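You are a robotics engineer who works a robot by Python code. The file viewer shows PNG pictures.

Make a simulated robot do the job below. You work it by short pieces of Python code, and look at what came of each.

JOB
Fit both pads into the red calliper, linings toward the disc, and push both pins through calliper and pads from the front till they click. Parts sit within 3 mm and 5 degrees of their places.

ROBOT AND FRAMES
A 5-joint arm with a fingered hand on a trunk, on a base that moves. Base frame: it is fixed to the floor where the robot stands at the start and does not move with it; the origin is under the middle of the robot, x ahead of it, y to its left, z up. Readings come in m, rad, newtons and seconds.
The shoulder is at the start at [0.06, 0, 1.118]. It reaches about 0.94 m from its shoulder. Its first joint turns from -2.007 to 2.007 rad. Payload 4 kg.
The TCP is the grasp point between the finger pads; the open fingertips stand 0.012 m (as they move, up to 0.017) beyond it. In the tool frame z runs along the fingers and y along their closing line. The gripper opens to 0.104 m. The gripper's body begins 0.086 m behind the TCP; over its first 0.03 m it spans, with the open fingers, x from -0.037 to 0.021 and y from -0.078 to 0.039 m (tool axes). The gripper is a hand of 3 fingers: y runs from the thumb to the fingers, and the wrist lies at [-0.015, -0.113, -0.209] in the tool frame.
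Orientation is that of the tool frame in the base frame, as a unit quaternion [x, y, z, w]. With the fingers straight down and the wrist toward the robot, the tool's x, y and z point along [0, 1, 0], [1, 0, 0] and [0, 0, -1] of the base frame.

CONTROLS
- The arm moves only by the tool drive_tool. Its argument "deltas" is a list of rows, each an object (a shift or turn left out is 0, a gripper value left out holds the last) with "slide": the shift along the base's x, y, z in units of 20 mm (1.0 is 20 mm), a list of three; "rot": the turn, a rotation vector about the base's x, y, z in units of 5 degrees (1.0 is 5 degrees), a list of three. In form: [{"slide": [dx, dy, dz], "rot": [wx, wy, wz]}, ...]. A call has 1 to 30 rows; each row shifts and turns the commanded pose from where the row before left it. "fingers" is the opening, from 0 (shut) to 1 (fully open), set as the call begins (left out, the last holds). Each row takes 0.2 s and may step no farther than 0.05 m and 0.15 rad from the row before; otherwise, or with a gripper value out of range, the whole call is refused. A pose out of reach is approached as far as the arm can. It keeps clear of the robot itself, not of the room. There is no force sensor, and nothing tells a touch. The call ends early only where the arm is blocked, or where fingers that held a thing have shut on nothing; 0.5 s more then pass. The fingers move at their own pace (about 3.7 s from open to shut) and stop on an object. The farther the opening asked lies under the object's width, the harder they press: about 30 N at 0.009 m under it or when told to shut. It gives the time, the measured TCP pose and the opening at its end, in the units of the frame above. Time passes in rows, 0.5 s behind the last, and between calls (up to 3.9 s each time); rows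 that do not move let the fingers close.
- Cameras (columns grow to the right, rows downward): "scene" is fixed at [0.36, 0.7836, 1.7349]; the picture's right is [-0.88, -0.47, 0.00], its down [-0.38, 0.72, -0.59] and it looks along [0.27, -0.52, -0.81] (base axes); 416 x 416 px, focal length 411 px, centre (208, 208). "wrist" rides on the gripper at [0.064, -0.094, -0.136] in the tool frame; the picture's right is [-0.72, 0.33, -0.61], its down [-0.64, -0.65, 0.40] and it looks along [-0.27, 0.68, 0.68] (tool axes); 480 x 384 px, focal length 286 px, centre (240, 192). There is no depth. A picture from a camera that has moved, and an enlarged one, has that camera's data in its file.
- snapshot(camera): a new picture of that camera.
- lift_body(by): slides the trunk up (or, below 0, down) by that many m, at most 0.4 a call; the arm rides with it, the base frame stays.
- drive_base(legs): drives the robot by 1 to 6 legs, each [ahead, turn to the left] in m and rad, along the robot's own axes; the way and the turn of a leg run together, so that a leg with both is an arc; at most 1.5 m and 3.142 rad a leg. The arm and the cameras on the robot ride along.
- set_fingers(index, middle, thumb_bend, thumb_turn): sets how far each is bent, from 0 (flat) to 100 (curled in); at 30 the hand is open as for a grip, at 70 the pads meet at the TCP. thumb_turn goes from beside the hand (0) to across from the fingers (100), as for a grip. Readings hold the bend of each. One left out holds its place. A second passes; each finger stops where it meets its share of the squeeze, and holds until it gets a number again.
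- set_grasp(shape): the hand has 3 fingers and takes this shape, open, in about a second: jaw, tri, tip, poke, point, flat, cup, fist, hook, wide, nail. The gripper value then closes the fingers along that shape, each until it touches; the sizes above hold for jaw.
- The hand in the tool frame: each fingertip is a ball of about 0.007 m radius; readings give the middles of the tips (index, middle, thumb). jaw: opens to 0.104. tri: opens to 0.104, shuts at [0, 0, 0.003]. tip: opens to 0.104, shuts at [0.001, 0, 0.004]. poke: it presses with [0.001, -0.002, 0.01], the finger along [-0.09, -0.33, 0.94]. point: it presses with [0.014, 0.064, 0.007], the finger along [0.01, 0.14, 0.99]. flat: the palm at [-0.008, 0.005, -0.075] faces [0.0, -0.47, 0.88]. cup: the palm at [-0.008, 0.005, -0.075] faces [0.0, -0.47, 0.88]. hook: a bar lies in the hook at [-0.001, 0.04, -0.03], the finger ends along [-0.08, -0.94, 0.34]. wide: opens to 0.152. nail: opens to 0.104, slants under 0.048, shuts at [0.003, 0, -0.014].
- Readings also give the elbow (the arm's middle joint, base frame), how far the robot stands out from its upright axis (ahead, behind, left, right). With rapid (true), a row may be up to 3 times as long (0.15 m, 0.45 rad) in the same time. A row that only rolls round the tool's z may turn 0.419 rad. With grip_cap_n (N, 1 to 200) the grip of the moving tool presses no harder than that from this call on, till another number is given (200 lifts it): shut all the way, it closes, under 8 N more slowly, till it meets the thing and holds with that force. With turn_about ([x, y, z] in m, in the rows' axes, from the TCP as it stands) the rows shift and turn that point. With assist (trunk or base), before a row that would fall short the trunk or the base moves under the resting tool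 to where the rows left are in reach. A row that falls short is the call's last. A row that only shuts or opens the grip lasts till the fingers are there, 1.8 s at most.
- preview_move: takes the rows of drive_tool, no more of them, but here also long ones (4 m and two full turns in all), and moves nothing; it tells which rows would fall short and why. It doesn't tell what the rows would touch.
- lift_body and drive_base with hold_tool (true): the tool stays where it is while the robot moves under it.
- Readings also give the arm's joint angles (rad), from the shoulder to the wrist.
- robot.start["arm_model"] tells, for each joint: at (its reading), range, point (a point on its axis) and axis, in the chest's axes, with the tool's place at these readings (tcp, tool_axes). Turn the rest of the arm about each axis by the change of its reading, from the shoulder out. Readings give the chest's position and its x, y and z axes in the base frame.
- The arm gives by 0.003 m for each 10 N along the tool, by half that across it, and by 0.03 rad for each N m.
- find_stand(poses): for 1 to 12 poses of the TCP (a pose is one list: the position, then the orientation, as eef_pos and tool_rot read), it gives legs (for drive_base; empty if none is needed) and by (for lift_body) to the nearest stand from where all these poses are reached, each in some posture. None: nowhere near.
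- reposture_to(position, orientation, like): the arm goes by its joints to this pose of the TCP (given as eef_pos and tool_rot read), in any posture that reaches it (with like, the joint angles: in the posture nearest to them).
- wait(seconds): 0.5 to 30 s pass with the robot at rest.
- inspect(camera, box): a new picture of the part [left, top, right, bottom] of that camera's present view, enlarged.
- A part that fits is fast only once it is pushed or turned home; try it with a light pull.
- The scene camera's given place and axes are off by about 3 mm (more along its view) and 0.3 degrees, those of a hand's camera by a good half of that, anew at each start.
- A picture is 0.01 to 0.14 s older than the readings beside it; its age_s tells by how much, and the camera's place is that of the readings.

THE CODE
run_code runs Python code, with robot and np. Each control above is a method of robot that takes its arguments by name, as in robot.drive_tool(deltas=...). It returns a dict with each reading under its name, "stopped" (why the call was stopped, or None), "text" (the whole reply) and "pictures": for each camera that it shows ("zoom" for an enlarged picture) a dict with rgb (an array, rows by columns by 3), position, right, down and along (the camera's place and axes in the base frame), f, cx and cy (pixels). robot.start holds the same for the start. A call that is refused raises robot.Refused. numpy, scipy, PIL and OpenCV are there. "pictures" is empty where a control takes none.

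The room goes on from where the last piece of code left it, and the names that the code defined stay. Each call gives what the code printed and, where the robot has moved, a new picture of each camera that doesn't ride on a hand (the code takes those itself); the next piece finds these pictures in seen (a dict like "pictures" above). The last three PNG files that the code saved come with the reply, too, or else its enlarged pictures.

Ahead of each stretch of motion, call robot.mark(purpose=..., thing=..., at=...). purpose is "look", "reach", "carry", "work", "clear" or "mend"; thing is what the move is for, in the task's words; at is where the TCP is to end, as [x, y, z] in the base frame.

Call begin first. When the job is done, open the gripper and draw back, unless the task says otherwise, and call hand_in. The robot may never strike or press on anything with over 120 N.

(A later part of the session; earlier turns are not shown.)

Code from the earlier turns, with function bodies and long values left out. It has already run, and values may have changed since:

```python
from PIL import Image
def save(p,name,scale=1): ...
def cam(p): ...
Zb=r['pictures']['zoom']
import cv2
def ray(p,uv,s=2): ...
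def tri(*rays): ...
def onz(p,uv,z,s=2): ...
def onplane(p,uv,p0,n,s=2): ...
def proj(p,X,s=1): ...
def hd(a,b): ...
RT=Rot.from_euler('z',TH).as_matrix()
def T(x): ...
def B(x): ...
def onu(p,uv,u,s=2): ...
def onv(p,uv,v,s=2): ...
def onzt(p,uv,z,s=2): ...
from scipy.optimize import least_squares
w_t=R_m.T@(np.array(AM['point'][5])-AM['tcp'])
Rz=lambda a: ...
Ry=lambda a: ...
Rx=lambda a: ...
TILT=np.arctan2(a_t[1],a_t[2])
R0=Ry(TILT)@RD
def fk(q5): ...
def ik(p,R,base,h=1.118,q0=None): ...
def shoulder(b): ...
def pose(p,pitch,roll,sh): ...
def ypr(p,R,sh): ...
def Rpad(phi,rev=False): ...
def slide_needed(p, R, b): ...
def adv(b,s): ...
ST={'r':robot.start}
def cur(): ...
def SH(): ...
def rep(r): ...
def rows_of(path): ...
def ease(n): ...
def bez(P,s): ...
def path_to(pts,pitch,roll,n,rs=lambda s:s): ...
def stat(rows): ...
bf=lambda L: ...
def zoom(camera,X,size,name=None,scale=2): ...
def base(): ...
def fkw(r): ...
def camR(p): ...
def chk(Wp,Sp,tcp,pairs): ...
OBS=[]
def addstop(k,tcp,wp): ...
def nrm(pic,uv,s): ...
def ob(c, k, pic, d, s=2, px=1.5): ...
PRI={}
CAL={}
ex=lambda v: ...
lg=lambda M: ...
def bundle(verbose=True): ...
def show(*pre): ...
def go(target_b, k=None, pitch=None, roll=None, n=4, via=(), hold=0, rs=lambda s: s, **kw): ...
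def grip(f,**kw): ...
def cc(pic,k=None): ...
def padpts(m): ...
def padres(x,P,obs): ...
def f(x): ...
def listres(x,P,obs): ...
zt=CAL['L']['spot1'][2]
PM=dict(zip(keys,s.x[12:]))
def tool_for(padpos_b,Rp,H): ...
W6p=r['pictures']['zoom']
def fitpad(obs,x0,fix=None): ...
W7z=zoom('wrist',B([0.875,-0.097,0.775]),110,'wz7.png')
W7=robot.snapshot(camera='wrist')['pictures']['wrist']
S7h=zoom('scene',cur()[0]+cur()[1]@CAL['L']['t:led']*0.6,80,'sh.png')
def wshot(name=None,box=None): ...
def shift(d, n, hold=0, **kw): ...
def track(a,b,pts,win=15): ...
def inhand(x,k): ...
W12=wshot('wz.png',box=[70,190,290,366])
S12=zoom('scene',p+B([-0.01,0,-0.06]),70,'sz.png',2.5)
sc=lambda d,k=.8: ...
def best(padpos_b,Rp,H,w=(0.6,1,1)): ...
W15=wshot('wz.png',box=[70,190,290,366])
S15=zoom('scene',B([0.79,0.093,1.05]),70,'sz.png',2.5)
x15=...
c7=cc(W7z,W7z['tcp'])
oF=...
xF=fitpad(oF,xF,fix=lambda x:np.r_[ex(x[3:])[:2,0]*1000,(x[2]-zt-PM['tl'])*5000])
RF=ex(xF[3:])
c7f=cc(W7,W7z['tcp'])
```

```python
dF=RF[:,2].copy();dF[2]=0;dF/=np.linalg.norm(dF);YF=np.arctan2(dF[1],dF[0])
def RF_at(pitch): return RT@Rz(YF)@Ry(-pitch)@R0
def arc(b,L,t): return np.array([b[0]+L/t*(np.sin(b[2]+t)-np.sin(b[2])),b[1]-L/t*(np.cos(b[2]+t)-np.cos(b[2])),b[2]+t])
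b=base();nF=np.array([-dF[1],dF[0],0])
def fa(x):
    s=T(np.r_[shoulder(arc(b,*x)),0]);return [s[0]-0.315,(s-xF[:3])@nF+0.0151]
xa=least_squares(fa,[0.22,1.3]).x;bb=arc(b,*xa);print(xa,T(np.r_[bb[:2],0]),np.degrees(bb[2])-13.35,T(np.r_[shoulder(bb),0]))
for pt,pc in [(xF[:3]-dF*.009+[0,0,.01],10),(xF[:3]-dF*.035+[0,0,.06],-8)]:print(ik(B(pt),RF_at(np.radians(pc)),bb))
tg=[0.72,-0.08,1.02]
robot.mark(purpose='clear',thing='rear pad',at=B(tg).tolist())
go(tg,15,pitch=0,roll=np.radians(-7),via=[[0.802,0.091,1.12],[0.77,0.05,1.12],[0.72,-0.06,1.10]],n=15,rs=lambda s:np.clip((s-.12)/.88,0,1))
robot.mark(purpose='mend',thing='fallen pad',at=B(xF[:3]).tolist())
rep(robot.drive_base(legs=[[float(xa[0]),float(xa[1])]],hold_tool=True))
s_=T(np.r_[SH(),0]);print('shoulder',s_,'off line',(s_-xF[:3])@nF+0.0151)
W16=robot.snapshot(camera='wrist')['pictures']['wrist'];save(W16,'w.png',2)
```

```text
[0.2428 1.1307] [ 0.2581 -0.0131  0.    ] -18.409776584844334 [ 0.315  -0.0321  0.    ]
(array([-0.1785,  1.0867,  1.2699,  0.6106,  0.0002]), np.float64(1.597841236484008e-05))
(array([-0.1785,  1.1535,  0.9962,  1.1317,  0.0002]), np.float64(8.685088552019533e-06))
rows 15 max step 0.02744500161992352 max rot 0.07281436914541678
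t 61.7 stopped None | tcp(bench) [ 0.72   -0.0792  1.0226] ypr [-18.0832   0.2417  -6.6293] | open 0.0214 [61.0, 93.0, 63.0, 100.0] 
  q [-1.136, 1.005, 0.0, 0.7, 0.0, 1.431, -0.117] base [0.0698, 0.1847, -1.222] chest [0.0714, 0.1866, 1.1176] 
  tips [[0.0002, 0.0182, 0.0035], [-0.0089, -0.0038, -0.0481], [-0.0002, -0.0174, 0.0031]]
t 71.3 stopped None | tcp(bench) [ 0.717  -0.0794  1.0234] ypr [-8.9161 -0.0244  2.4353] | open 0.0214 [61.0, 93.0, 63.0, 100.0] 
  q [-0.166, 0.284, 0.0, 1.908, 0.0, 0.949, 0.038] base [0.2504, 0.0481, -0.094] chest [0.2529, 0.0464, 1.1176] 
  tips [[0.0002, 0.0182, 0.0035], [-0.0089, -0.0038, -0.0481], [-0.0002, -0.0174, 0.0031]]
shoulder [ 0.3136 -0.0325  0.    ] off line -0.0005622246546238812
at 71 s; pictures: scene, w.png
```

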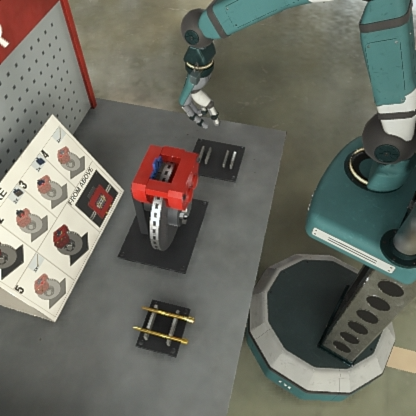

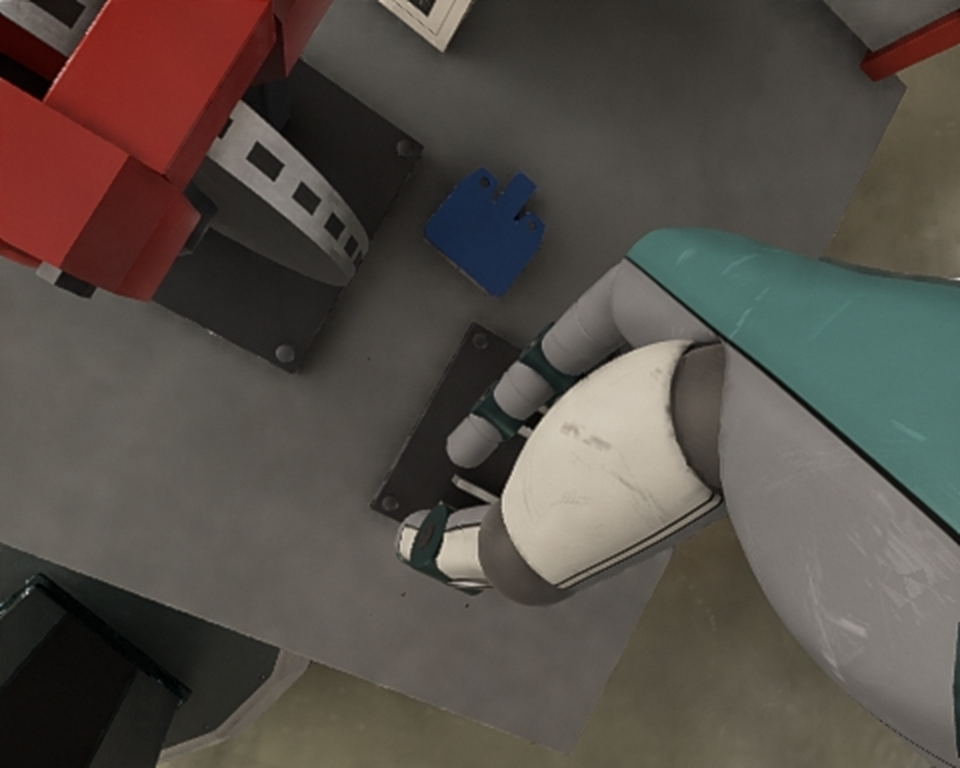

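```python
IT=np.array([0.0002,0.0182,0.0035]);up=np.array([0,0,1.])
E0=np.array([xF[0],xF[1],zt])
def tcp_for_index(c,pitch): return c-RT.T@RF_at(pitch)@IT
pc=np.radians(8);tg=tcp_for_index(E0+dF*0.011+up*0.018,pc);print(tg)
go(tg,pitch=pc,roll=0,via=[[0.86,-0.10,0.99],tg+[0,0,0.09]],n=14)
W17=wshot('wz.png',box=[110,150,330,326]);W17f=robot.snapshot(camera='wrist')['pictures']['wrist'];save(W17f,'w.png',2)
S17=zoom('scene',cur()[0]+cur()[1]@CAL['L']['t:led']*0.6,70,'sz.png')
```

```text
[ 0.9177 -0.1038  0.7898]
rows 14 max step 0.03661139270983093 max rot 0.014461462704832917
t 74.5 stopped None | tcp(bench) [ 0.9182 -0.1065  0.7893] ypr [-8.4198  7.9121 -0.074 ] | open 0.0214 [61.0, 93.0, 63.0, 100.0] 
  q [-0.18, 1.117, 0.0, 1.178, 0.0, 0.71, -0.002] base [0.2504, 0.0481, -0.096] chest [0.2531, 0.0465, 1.1176] 
  tips [[0.0002, 0.0182, 0.0035], [-0.0089, -0.0038, -0.0481], [-0.0002, -0.0174, 0.0031]]
at 75 s; pictures: scene, wz.png, w.png, sz.png
```

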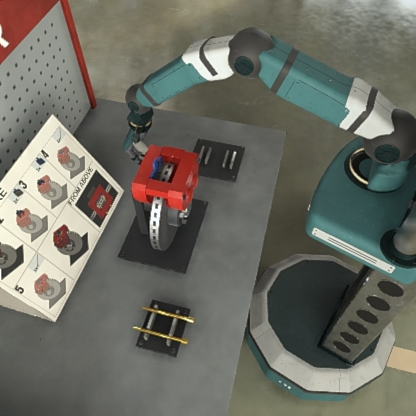

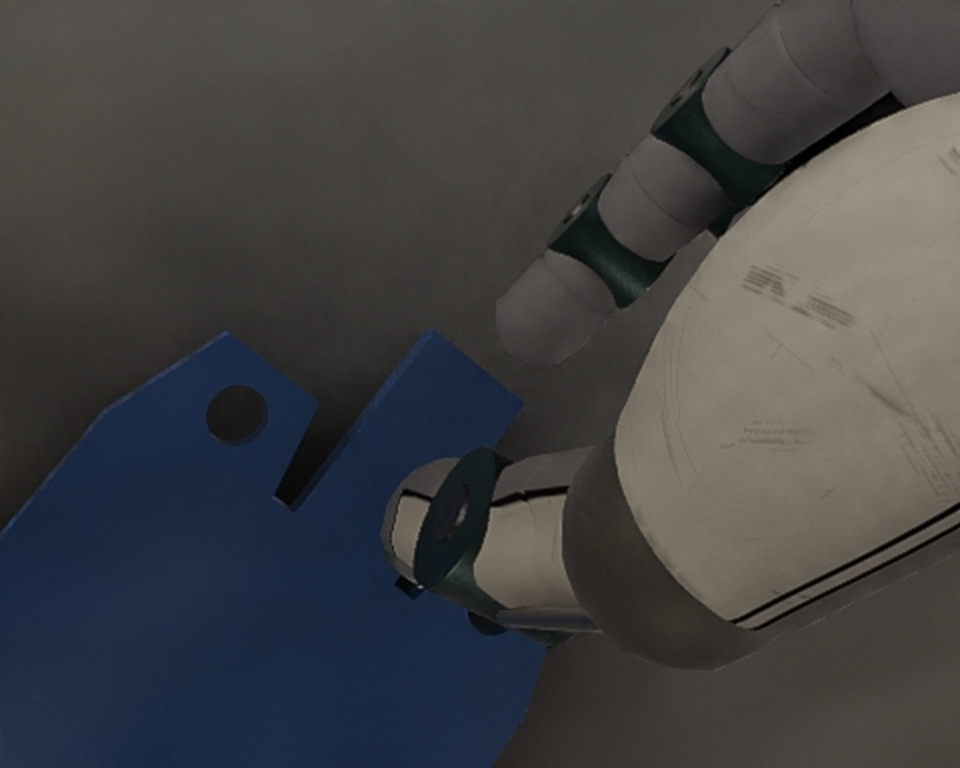

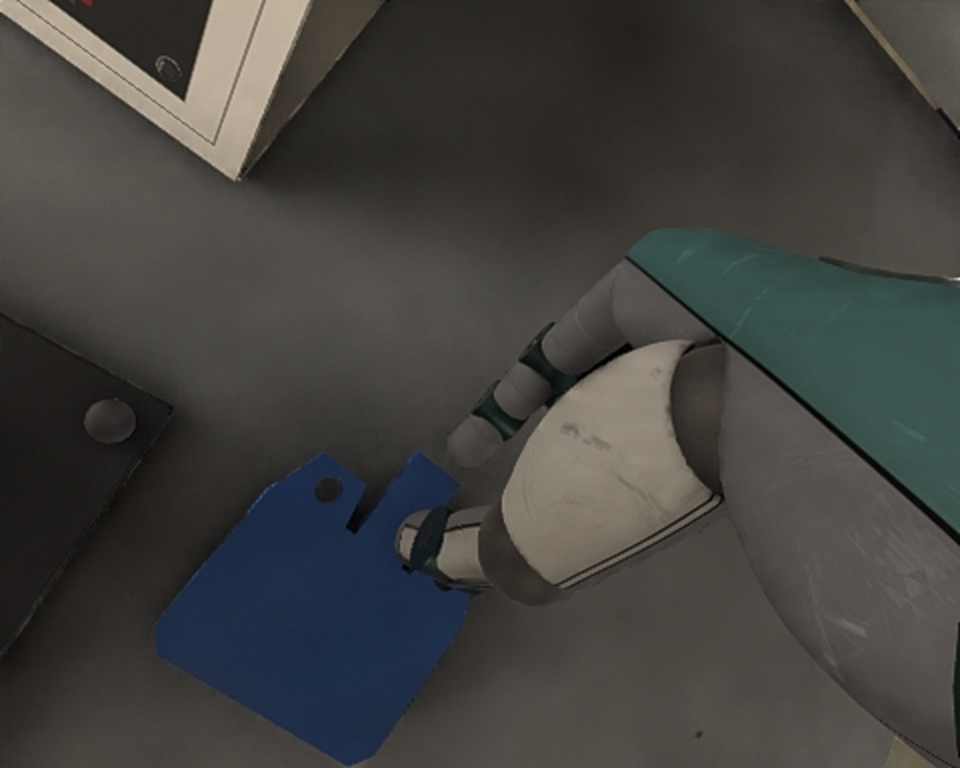

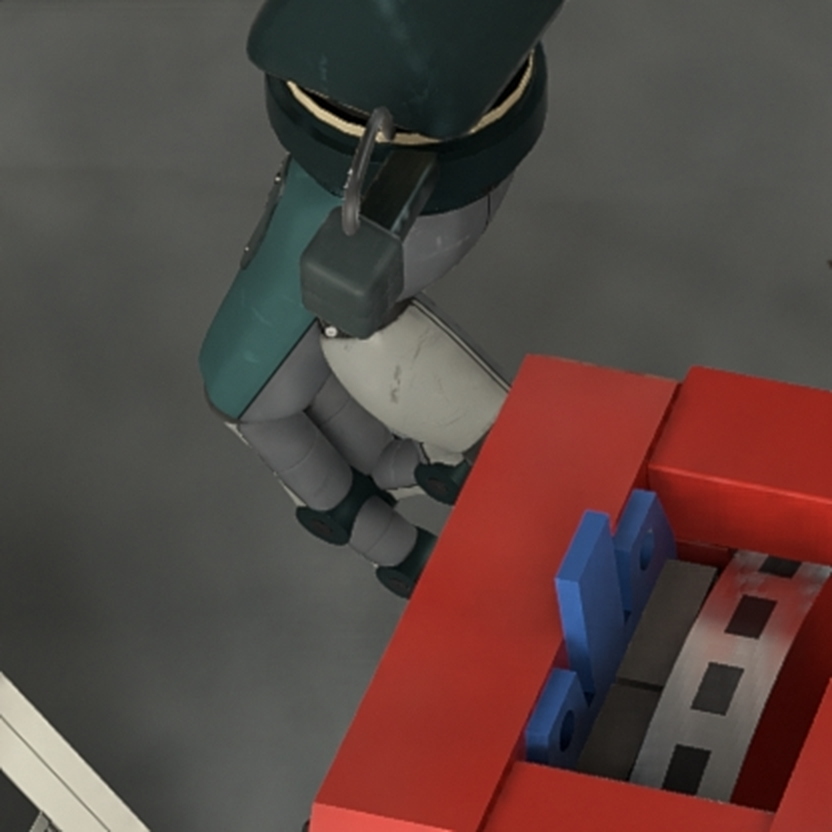

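```python
addstop(17,W17['tcp'],W17);ob('s',17,S17,{'t:led':(331,331)},px=1)
ob('w',17,W17f,{'spotD':(699,734.5)},px=.8)
addstop(7,W7z['tcp'],W7z);ob('s',7,S7h,{'t:led':(543.5,250)},px=1);ob('w',7,W7,{'spotD':(177,689),'spotA':(291.5,706),'spotC':(295,649.5)},px=.7)
ob('w',7,W7z,{'f_tabL':(632,256),'f_tabR':(577,200),'f_hoR':(426,225),'f_eoR':(433,176),'f_boR':(117,392)},px=1.5)
ob('w',17,W17,{'f_tabL':(523,404),'f_tabR':(435,330),'f_hoR':(236.5,414.5),'f_eoR':(229,332)},px=1.5);ob('w',17,W17f,{'f_boR':(159,655)},px=1)
for n in ('f_tabL','f_tabR','f_hoR','f_eoR','f_boR'):PRI[n]=(B([.9,-.09,zt+.0147]),np.array([.1,.1,.0004]))
bundle();zt=CAL['L']['spot1'][2];print(zt,T(CAL['P'][17][0]),T(fkw(ST['r'])[0]))
o17=[(cc(W17,17),dict(tabLb=(523,404),tabRb=(435,330),hoRb=(236.5,414.5),eoRb=(229,332),eiRb=(317,402))),(cc(W17f,17),dict(boRb=(159,655),boLb=(349,766)))]
x17f=fitpad(o17,xF)
x17=fitpad(o17,xF,fix=lambda x:np.r_[ex(x[3:])[:2,0]*1000])
p,R=CAL['P'][17]
o,d=ray(cc(W17,17),(541,322));t_=((p+R@IT-o)@d);print('index seen',R.T@(o+d*t_-p))
for x in (x17f,x17):print('index in pad frame',ex(x[3:]).T@(T(p+R@IT)-x[:3]),'thumb',ex(x[3:]).T@(T(p+R@np.array([0,-.0174,.0031]))-x[:3]))
```

```text
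cost 806.2551522085797 scene [ 0.0005 -0.0042 -0.0007] [ 0.0865 -0.0816 -0.2241] mount [-0.0038 -0.0005  0.002 ] [0.2324 0.0119 0.0871]
 outlier ('w', 17, 'spotD') [-230.5585  132.804 ]
 outlier ('w', 7, 'spotD') [ 3.4188 -3.9419]
0.7570806764912883 [ 0.9177 -0.1054  0.7895] [ 0.9183 -0.1065  0.7879]
pad [ 0.9208 -0.1036  0.7708] [123.0672  -8.9236 122.8557] rms 1.34
pad [ 0.9208 -0.1036  0.7709] [122.9726  -8.9185 122.9697] rms 1.26
index seen [-0.0005  0.0175  0.0038]
index in pad frame [0.0068 0.0021 0.0114] thumb [ 0.0244  0.0021 -0.0195]
index in pad frame [0.0067 0.0021 0.0114] thumb [ 0.0244  0.0022 -0.0195]
at 75 s; pictures: none, as the robot has not moved
```

```python
OBS[:]=[o for o in OBS if o[:3]!=('w',17,'spotD')];bundle();zt=CAL['L']['spot1'][2]
o17=[(cc(W17,17),o17[0][1]),(cc(W17f,17),o17[1][1])]
x17=fitpad(o17,xF,fix=lambda x:np.r_[ex(x[3:])[:2,0]*1000]);p,R=CAL['P'][17]
print(zt,T(p),'index in pad frame',ex(x17[3:]).T@(T(p+R@IT)-x17[:3]))
E0=x17[:3]-up*PM['tl']
def Ecurve(th):
    c,s=np.cos(th),np.sin(th)
    a=np.array([.0813*c-.0103*s,.0813*s+.0103*c]);b=np.array([-.0055+.086*c-.0075*s,.086*s+.0075*c])
    return (a if th<np.radians(31) else b)-[.0813,0]
def idx(th,push):
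    e=Ecurve(th);return E0+dF*(e[0]+0.0066-push)+up*(e[1]-0.0023)
off=cur()[0]-p;sh=SH()
def P_of(c,pc):
    q=B(tcp_for_index(c,pc))+off;return q,pose(q,pc,0,sh)
pcf=lambda th:np.radians(8-np.degrees(th)*12/50)
path=[cur(),P_of(E0+dF*.011+up*.012,pc),P_of(E0+dF*.0095+up*.008,pc),P_of(idx(0,0),pc),P_of(idx(0,.003),pc)]
for d in (2,5,8,12,15):
    th=np.radians(d);path.append(P_of(idx(th,.003+d*.00015),pcf(th)))
rows=rows_of(path);stat(rows);print(robot.preview_move(deltas=rows)['text'])
rep(robot.drive_tool(deltas=rows));LAST=path[-1]
W18=wshot('wz.png',box=[70,190,312,384])
```

```text
cost 65.36287607228493 scene [ 0.0005 -0.0042 -0.0014] [ 0.0371 -0.0859 -0.2185] mount [-0.0038 -0.0007  0.0019] [0.1595 0.0083 0.0205]
pad [ 0.9214 -0.1037  0.7707] [123.0641  -8.7387 123.065 ] rms 1.25
0.7597721212210318 [ 0.9182 -0.1056  0.7892] index in pad frame [0.0066 0.0022 0.0113]
rows 9 max step 0.00606290172514045 max rot 0.016755160836854084
every row is in reach
fingertips at the last pose, as now bent (base frame): [[0.915, 0.112, 0.788], [0.925, 0.104, 0.844], [0.886, 0.109, 0.808]]
t 76.7 stopped None | tcp(bench) [ 0.9038 -0.1019  0.801 ] ypr [-8.2043  4.3721 -0.0569] | open 0.0204 [62.0, 93.0, 63.0, 100.0] 
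  q [-0.183, 1.093, 0.0, 1.19, 0.0, 0.784, -0.002] base [0.2504, 0.0481, -0.096] chest [0.2532, 0.0465, 1.1176] 
  tips [[-0.0001, 0.0166, 0.0037], [-0.0089, -0.0038, -0.0481], [-0.0002, -0.0174, 0.0031]]
at 77 s; pictures: scene, wz.png
```

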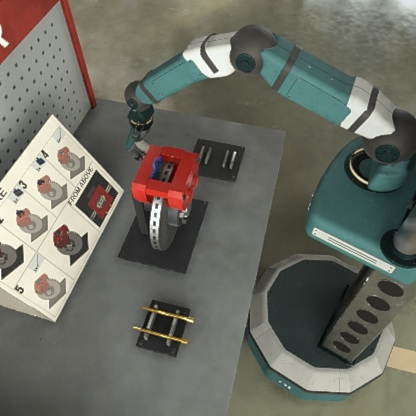

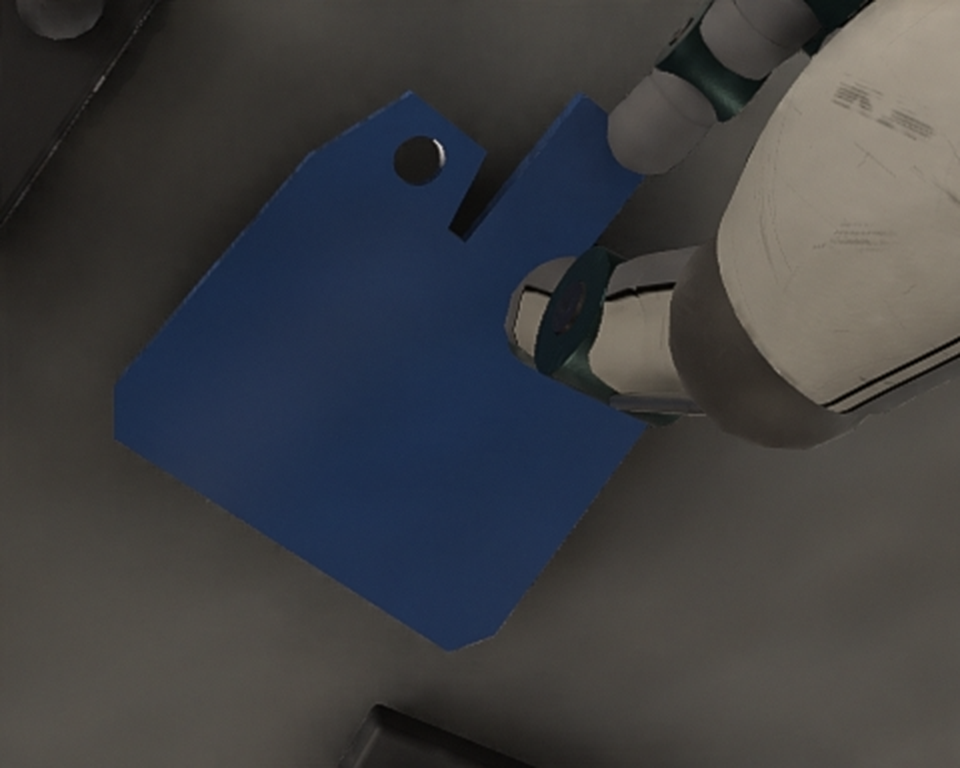

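```python
def now(k0=None):
    # present tool pose: mean of the pose reading and the camera's own reading
    p,R=cur();w=robot.snapshot(camera='wrist')['pictures']['wrist']
    return (p+np.array(w['position'])-R@np.array([0.064,-0.094,-0.136]))/2,R
tp=now();print(T(tp[0]),T(LAST[0]))
o18=[(cc(W18,tp),dict(tabRb=(583,94),hoRb=(419.5,160.5),eoRb=(412,91),eiRb=(486,151),boRb=(115,438),boLb=(449,651)))]
x18=fitpad(o18,x17);print(ex(x18[3:]))
print('rack corner',onzt(cc(W18,tp),(378,706),zt+.008))
print('index in pad frame',ex(x18[3:]).T@(T(tp[0]+tp[1]@IT)-x18[:3]))
print('index seen',[ (lambda o,d:tp[1].T@(o+d*((tp[0]+tp[1]@IT-o)@d)-tp[0]))(*ray(cc(W18,tp),(649,134)))])
```

```text
[ 0.9036 -0.102   0.8012] [ 0.904  -0.1023  0.8019]
pad [ 0.9156 -0.1037  0.7701] [123.5591  -8.9283 122.3931] rms 0.9
[[ 0.0094 -0.1443  0.9895]
 [-0.0009 -0.9895 -0.1443]
 [ 1.      0.0005 -0.0094]]
rack corner [ 0.8103 -0.1207  0.7678]
index in pad frame [ 0.0184 -0.0002  0.0011]
index seen [array([-0.0003,  0.0175,  0.0038])]
at 77 s; pictures: none, as the robot has not moved
```

```python
TT=np.array([0.0,-0.059,0.002])
def P_pt(c,tip,pitch,roll,off=0):
    # tool pose that puts the tool point 'tip' at bench point c
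    sh=SH();q=B(c)+off
    for i in range(20):R=pose(q,pitch,roll,sh);q=B(c)+off-R@tip
    return q,R
def run(path,hold=0,**kw):
    rows=rows_of(path)+[{'slide':[0,0,0]}]*hold;stat(rows);pv=robot.preview_move(deltas=rows)['text']
    if not pv.startswith('every row'):raise RuntimeError(pv)
    return rep(robot.drive_tool(deltas=rows,**kw))
HOUS=np.array([0.065,-0.107,-0.146])
com=x18[:3]-dF*0.060;com[2]=zt+0.0147+0.007
pd=TILT-np.radians(4.5)
q,Rq=P_pt(com+[0,-0.002,0.008],TT,pd,0);print(T(q),'housing',T(q+Rq@HOUS))
robot.mark(purpose='mend',thing='fallen pad',at=q.tolist())
run(path_to([q+[0,0,0.025],q],pd,0,12),hold=2,fingers=1.0)
W19=robot.snapshot(camera='wrist')['pictures']['wrist'];save(W19,'w.png',2)
S19=zoom('scene',cur()[0]+cur()[1]@CAL['L']['t:led']*0.6,110,'sz.png')
```

```text
[ 0.9146 -0.1058  0.7868] housing [ 0.8299 -0.0276  0.9408]
Traceback (most recent call last):
  File "code43", line 16, in <module>
    run(path_to([q+[0,0,0.025],q],pd,0,12),hold=2,fingers=1.0)
    ~~~^^^^^^^^^^^^^^^^^^^^^^^^^^^^^^^^^^^^^^^^^^^^^^^^^^^^^^^
  File "code43", line 8, in run
    rows=rows_of(path)+[{'slide':[0,0,0]}]*hold;stat(rows);pv=robot.preview_move(deltas=rows)['text']
                                                ~~~~^^^^^^
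  File "code9", line 29, in stat
    def stat(rows): print('rows',len(rows),'max step',max(np.linalg.norm(r['slide']) for r in rows)*.02,'max rot',np.radians(max(np.linalg.norm(r['rot']) for r in rows)*5))
                                                                                                                             ~~~^^^^^^^^^^^^^^^^^^^^^^^^^^^^^^^^^^^^^^^^
  File "code9", line 29, in <genexpr>
    def stat(rows): print('rows',len(rows),'max step',max(np.linalg.norm(r['slide']) for r in rows)*.02,'max rot',np.radians(max(np.linalg.norm(r['rot']) for r in rows)*5))
                                                                                                                                                ~^^^^^^^
KeyError: 'rot'
at 77 s; pictures: none, as the robot has not moved
```

```python
def stat(rows): print('rows',len(rows),'max step %.4f'%(max(np.linalg.norm(r['slide']) for r in rows)*.02),'max rot %.3f'%np.radians(max(np.linalg.norm(r.get('rot',[0])) for r in rows)*5))
run(path_to([q+[0,0,0.025],q],pd,0,12),hold=2,fingers=1.0)
W19=robot.snapshot(camera='wrist')['pictures']['wrist'];save(W19,'w.png',2)
S19=zoom('scene',cur()[0]+cur()[1]@CAL['L']['t:led']*0.6,110,'sz.png')
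```

```text
rows 14 max step 0.0038 max rot 0.055
t 79.6 stopped None | tcp(bench) [ 0.9149 -0.1054  0.787 ] ypr [-8.366  32.4646 -0.0163] | open 0.0908 [31.0, 93.0, 35.0, 98.0] 
  q [-0.18, 0.934, 0.0, 1.67, 0.0, -0.03, -0.002] base [0.2504, 0.0481, -0.096] chest [0.2531, 0.0465, 1.1176] 
  tips [[0.0003, 0.0579, 0.0019], [-0.0089, -0.0038, -0.0481], [-0.0004, -0.0596, 0.001]]
at 81 s; pictures: scene, w.png, sz.png
```

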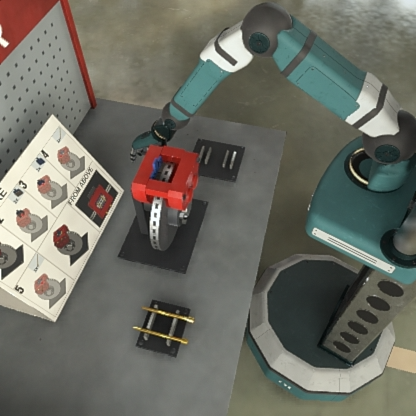

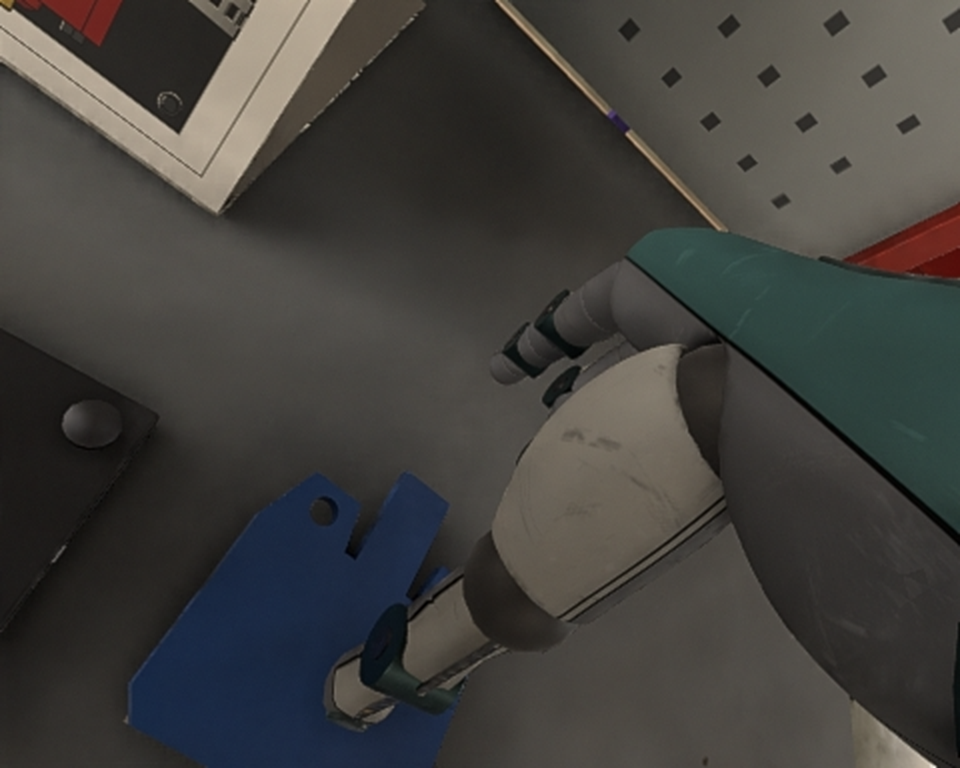

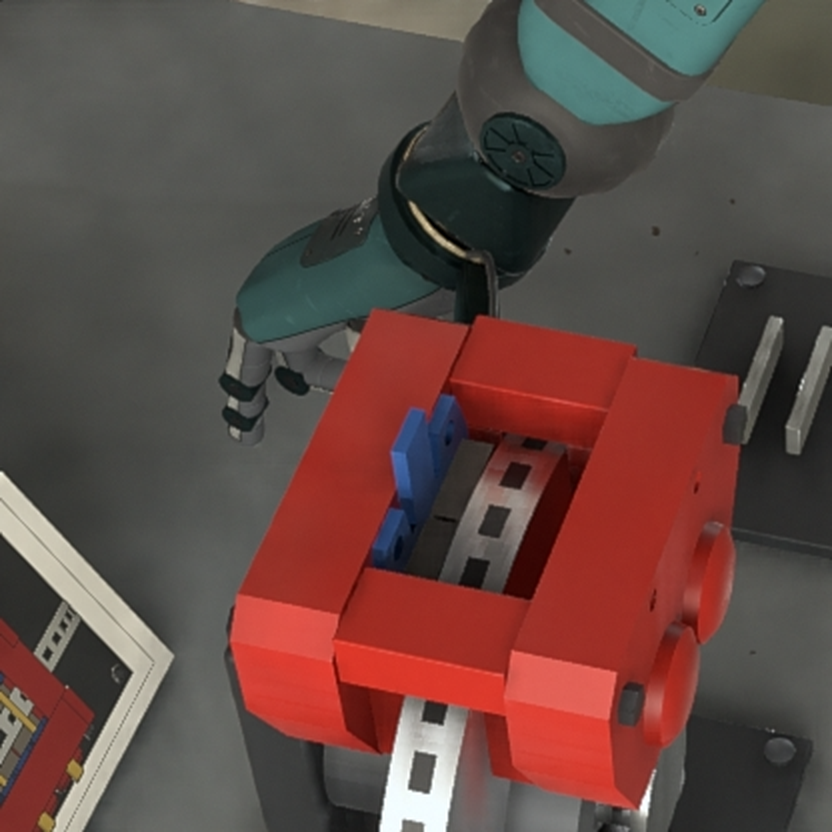

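```python
tp=now();x19=fitpad([(cc(W19,tp),dict(tabLb=(449,505),tabRb=(409,472),hoRb=(323,511),eoRb=(320,473),eiRb=(361,504),boRb=(132,722)))],x18,fix=lambda x:np.r_[ex(x[3:])[:2,0]*1000])
print('thumb in pad',ex(x19[3:]).T@(T(tp[0]+tp[1]@TT)-x19[:3]))
c0=T(cur()[0]+cur()[1]@TT);c1=c0-[0,0,0.0113]
pts=[c0-[0,0,.006],c0-[0,0,.0098],c1,c1]+[bez([c1,c1+[0,-.04,0],c1+[-.008,-.064,0]],s) for s in ease(8)[1:]]
run([cur()]+[P_pt(c,TT,pd,0) for c in pts])
W20=robot.snapshot(camera='wrist')['pictures']['wrist'];save(W20,'w.png',2)
S20=zoom('scene',cur()[0]+cur()[1]@CAL['L']['t:led']*0.3,90,'sz.png')
```

```text
pad [ 0.9154 -0.1036  0.7692] [122.7276  -9.3867 122.731 ] rms 1.02
thumb in pad [ 0.0203  0.002  -0.0601]
rows 12 max step 0.0133 max rot 0.022
t 86.3 stopped None | tcp(bench) [ 0.9052 -0.1747  0.776 ] ypr [-14.9062  32.6234   0.3797] | open 0.0934 [31.0, 93.0, 11.0, 99.0] 
  q [-0.063, 0.967, 0.0, 1.646, 0.0, -0.038, 0.002] base [0.2504, 0.0481, -0.096] chest [0.253, 0.0464, 1.1176] 
  tips [[0.0003, 0.0579, 0.0019], [-0.0089, -0.0038, -0.0481], [-0.0001, -0.0602, 0.0011]]
at 88 s; pictures: scene, w.png, sz.png
```

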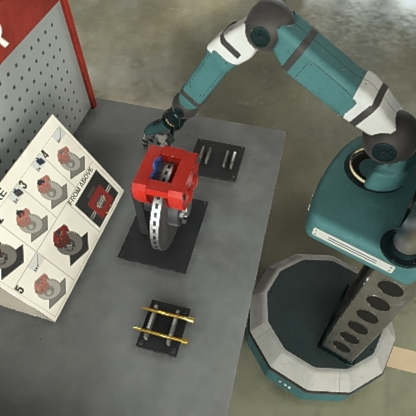

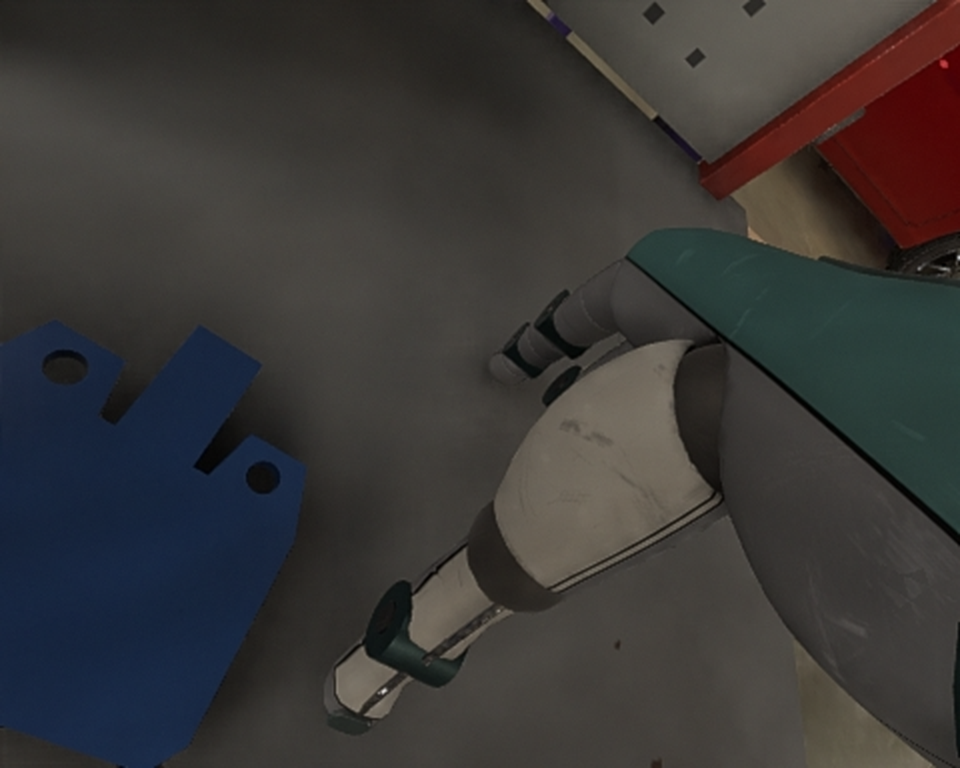

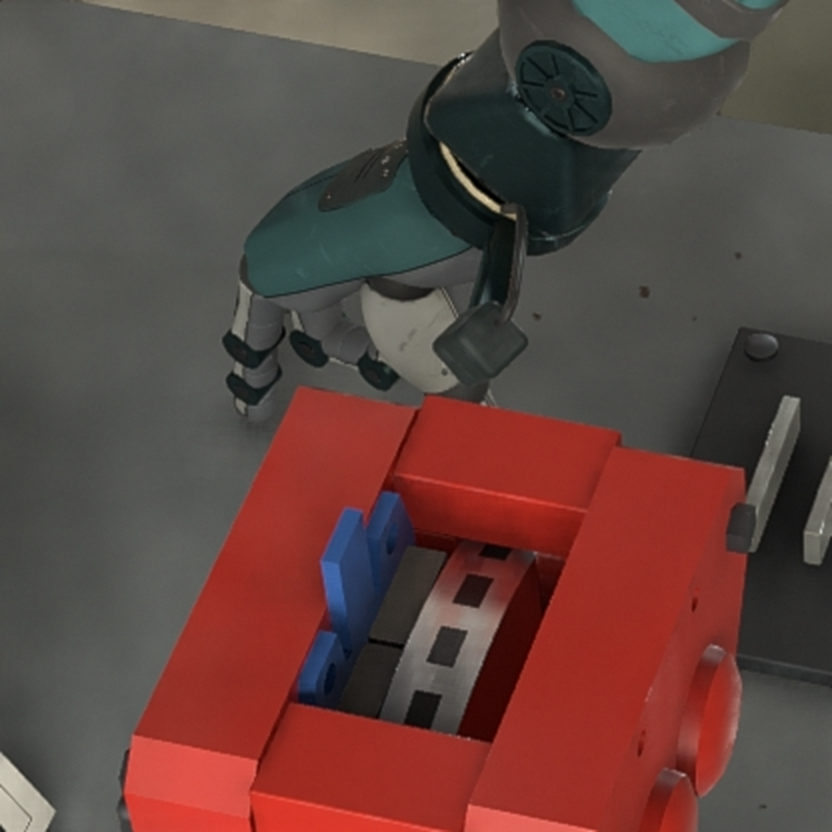

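```python
tp=now();x20=fitpad([(cc(W20,tp),dict(tabLb=(261,365),tabRb=(201,325),hoRb=(65,367),hoLb=(263,477),eoRb=(55,320),eiRb=(125,361),eiLb=(250,434),eoLb=(305,466)))],x18,fix=lambda x:np.r_[ex(x[3:])[:2,0]*1000])
def circ(pic,items,name,crop,s=5):
    im=cv2.resize(np.asarray(pic['rgb']).astype(np.uint8),None,fx=s,fy=s,interpolation=cv2.INTER_CUBIC)
    for X,r,col in items:
        c=proj(pic,X,s);d=(X-pic['position'])@pic['along'];cv2.circle(im,(int(c[0]),int(c[1])),max(2,int(r/d*pic['f']*s)),col,1,cv2.LINE_AA)
    c=proj(pic,items[0][0],s).astype(int);im=im[max(0,c[1]-crop):c[1]+crop,max(0,c[0]-crop):c[0]+crop]
    if name:Image.fromarray(im).save(name)
    return im
p,R=CAL['P'][12];it=[(p+R@np.array(t),.007,(255,255,0)) for t in ([0,-.0084,.0029],[.0011,.0058,.004])]
circ(cc(S12),it,'a.png',380,6);circ(cc(W12,12),it,'b.png',380,6)
Wt=wshot('c.png',box=[150,280,260,368]);print(robot.snapshot(camera='wrist')['text'])
```

```text
pad [ 0.9158 -0.1024  0.7707] [122.8729  -9.1051 122.8754] rms 0.81
taken
at 91 s; pictures: a.png, b.png, c.png
```

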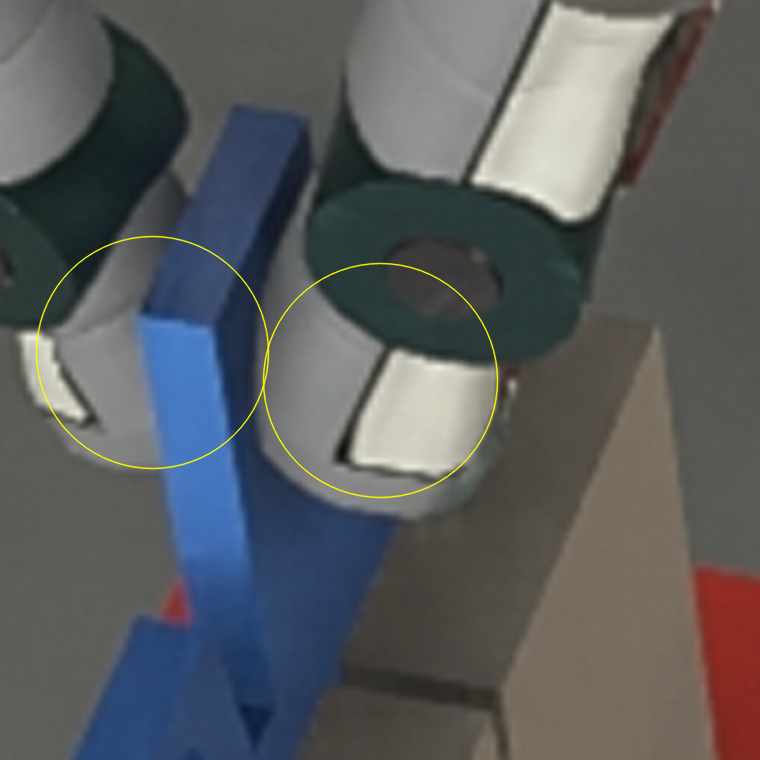

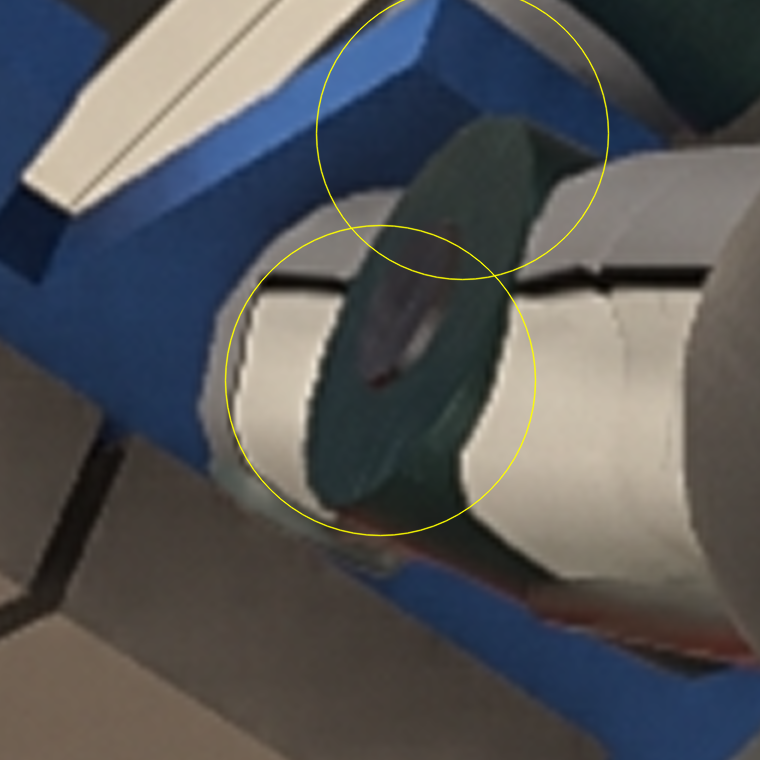

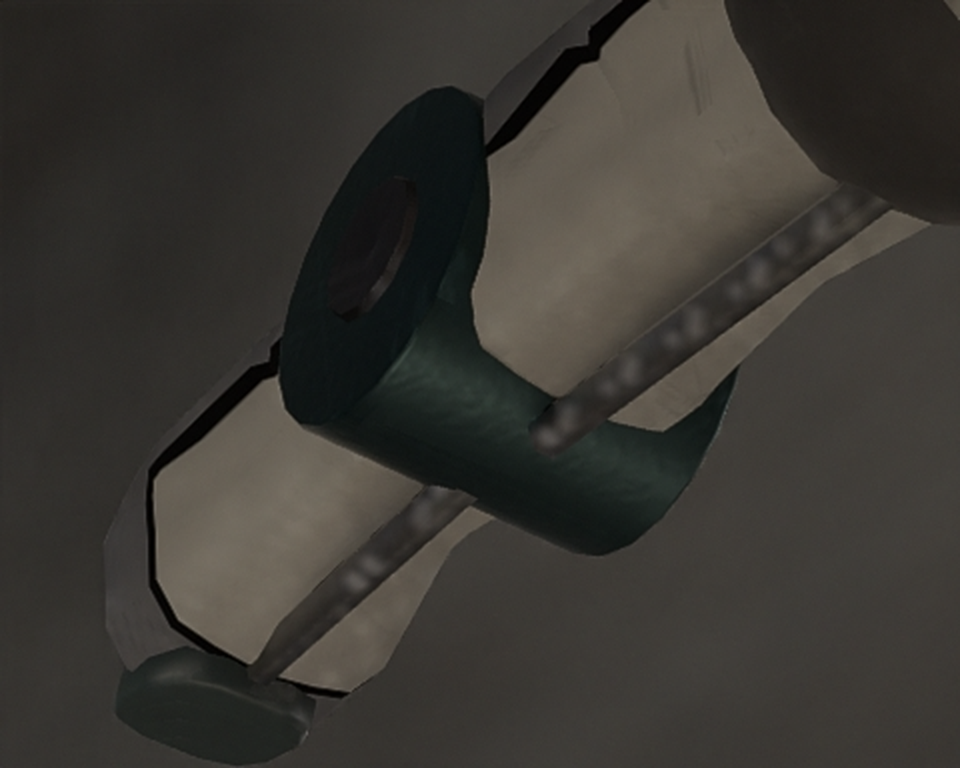

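```python
xP=(x18+x19+x20)/3;Ep=np.array([xP[0],xP[1],zt]);print(Ep)
pp=TILT-np.radians(50)
cs=Ep-dF*0.063+nF*(0.038+0.014)+up*0.024
q,Rq=P_pt(cs,IT,pp,0);print(T(q),'housing',T(q+Rq@HOUS),'wrist',T(q+Rq@w_t),ik(q,Rq,base()))
robot.mark(purpose='mend',thing='fallen pad',at=q.tolist())
p0=cur()[0]
path=path_to([p0+[0,0,0.05],q+B([0.03,-0.04,0.05]),q],pp,0,15,rs=lambda s:min(1,s/0.85))
for a,b in path[::2]:print(T(a),T(a+b@HOUS))
run(path,fingers=0.2)
W21=robot.snapshot(camera='wrist')['pictures']['wrist'];save(W21,'w.png',2)
S21=zoom('scene',cur()[0]+cur()[1]@CAL['L']['t:led']*0.6,110,'sz.png')
```

```text
[ 0.9156 -0.1032  0.7598]
[ 0.8516 -0.0426  0.8   ] housing [0.8977 0.0204 0.9758] wrist [ 0.9381 -0.0617  1.0214] (array([-0.2799,  1.1678,  1.088 ,  1.1128,  0.0001]), np.float64(9.141187919464872e-06))
[ 0.9052 -0.1747  0.776 ] [ 0.8302 -0.0871  0.9298]
[ 0.9051 -0.1741  0.7829] [ 0.8365 -0.0886  0.941 ]
[ 0.9028 -0.1658  0.8013] [ 0.8542 -0.0865  0.9696]
[ 0.8965 -0.1446  0.8182] [ 0.8734 -0.073   0.9952]
[ 0.887  -0.1161  0.8268] [ 0.89   -0.0506  1.0076]
[ 0.8748 -0.0849  0.8255] [ 0.9042 -0.023   1.0052]
[ 0.861  -0.0569  0.8135] [0.9086 0.0048 0.9893]
[ 0.8527 -0.044   0.8017] [0.8989 0.0188 0.9775]
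rows 15 max step 0.0172 max rot 0.087
t 94.7 stopped None | tcp(bench) [ 0.8507 -0.0433  0.8001] ypr [ -2.7457 -12.8903  -0.0532] | open 0.0204 [62.0, 93.0, 62.0, 100.0] 
  q [-0.278, 1.166, 0.0, 1.091, 0.0, 1.11, -0.003] base [0.2504, 0.0481, -0.096] chest [0.2531, 0.0466, 1.1176] 
  tips [[0.0001, 0.016, 0.0038], [-0.009, -0.0046, -0.0472], [0.0013, -0.0186, 0.0028]]
at 95 s; pictures: scene, w.png, sz.png
```

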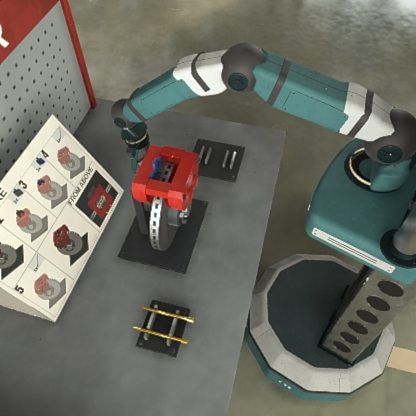

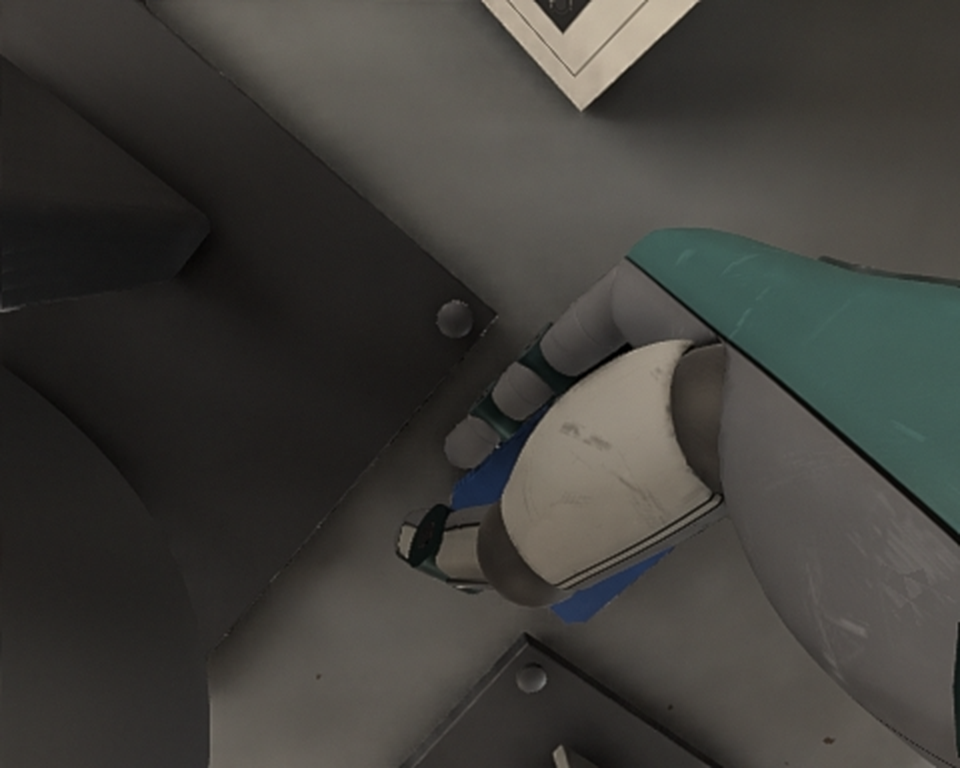

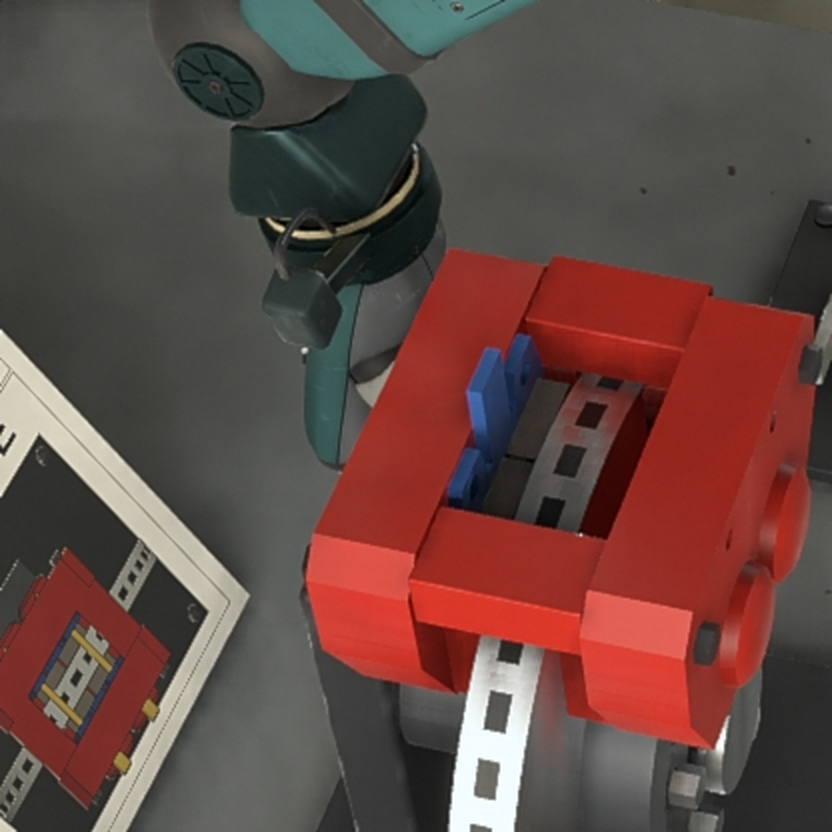

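```python
tp=now();off=cur()[0]-tp[0];c0=T(tp[0]+tp[1]@IT);print(c0)
c1=c0.copy();c1[2]=zt+0.0105
path=[cur(),P_pt(c0+(c1-c0)*.5,IT,pp,0,off),P_pt(c1,IT,pp,0,off)]+[P_pt(c1-nF*0.069*s,IT,pp,np.radians(-7)*s,off) for s in ease(9)[1:]]
run(path)
W22=robot.snapshot(camera='wrist')['pictures']['wrist'];save(W22,'w.png',2)
S22=zoom('scene',B([.86,-.16,.78]),70,'sz.png')
```

```text
[ 0.8592 -0.0434  0.7841]
rows 11 max step 0.0102 max rot 0.004
t 97.3 stopped None | tcp(bench) [ 0.8416 -0.1104  0.7867] ypr [ -9.5729 -12.9435  -7.1038] | open 0.0203 [61.0, 93.0, 62.0, 100.0] 
  q [-0.155, 1.194, 0.0, 1.084, 0.0, 1.091, -0.127] base [0.2504, 0.0481, -0.096] chest [0.2531, 0.0465, 1.1176] 
  tips [[-0.0001, 0.017, 0.0042], [-0.009, -0.0046, -0.0472], [0.0013, -0.0186, 0.0028]]
at 97 s; pictures: scene, w.png, sz.png
```

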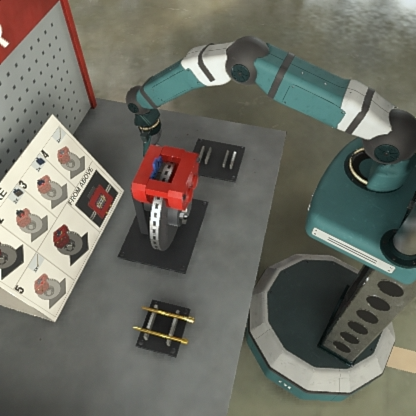

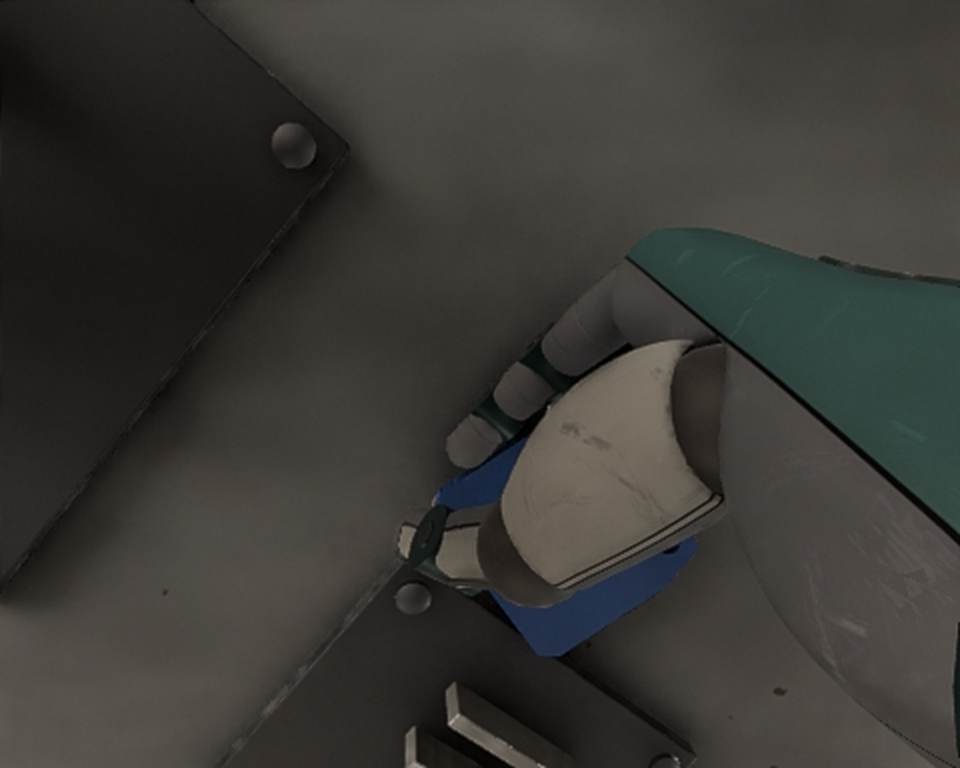

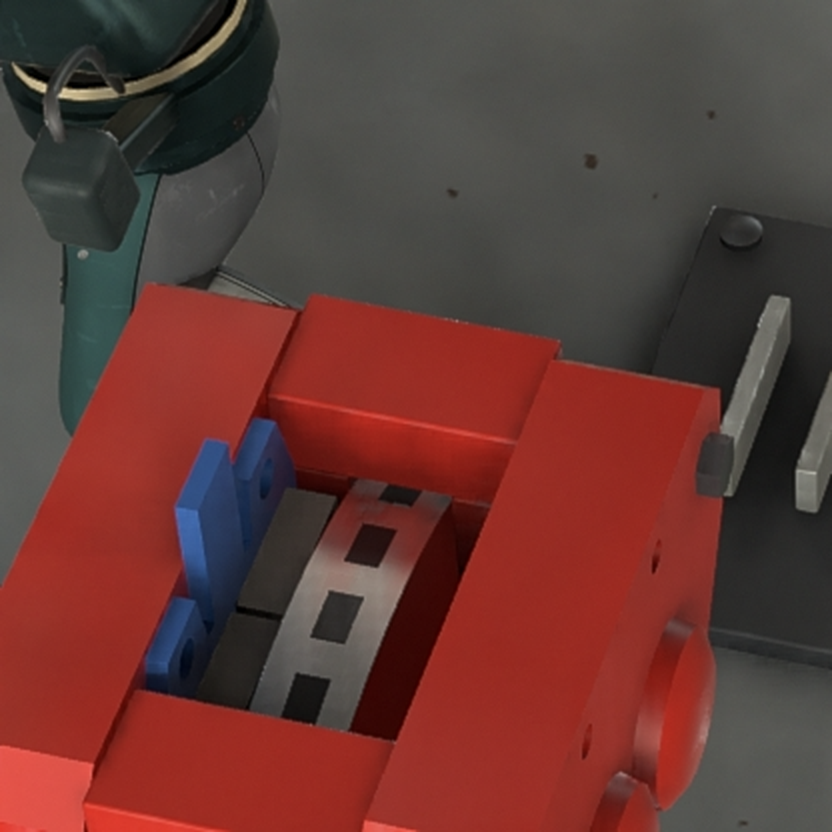

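```python
W22z=wshot('wz.png',box=[195,210,365,346]);tp=now()
c=cc(W22,tp)
for uv in [(537,655),(557,657),(697,555),(697,536),(433,501),(441,488),(525,438)]:print(uv,onzt(c,uv,zt+.0147))
print('rack',onzt(c,(694,756),zt+.008),onzt(c,(570,663),zt+.008),'spotA',onzt(c,(780,691),zt));show('spotA')
```

```text
(537, 655) [ 0.8072 -0.179   0.7745]
(557, 657) [ 0.8108 -0.1855  0.7745]
(697, 555) [ 0.8707 -0.1993  0.7745]
(697, 536) [ 0.8758 -0.194   0.7745]
(433, 501) [ 0.8302 -0.1125  0.7745]
(441, 488) [ 0.8352 -0.1117  0.7745]
(525, 438) [ 0.8649 -0.1221  0.7745]
rack [ 0.8064 -0.2682  0.7678] [ 0.8089 -0.1964  0.7678] spotA [ 0.8473 -0.2862  0.7598]
spotA [ 0.8475 -0.2874  0.7598]
at 97 s; pictures: wz.png
```

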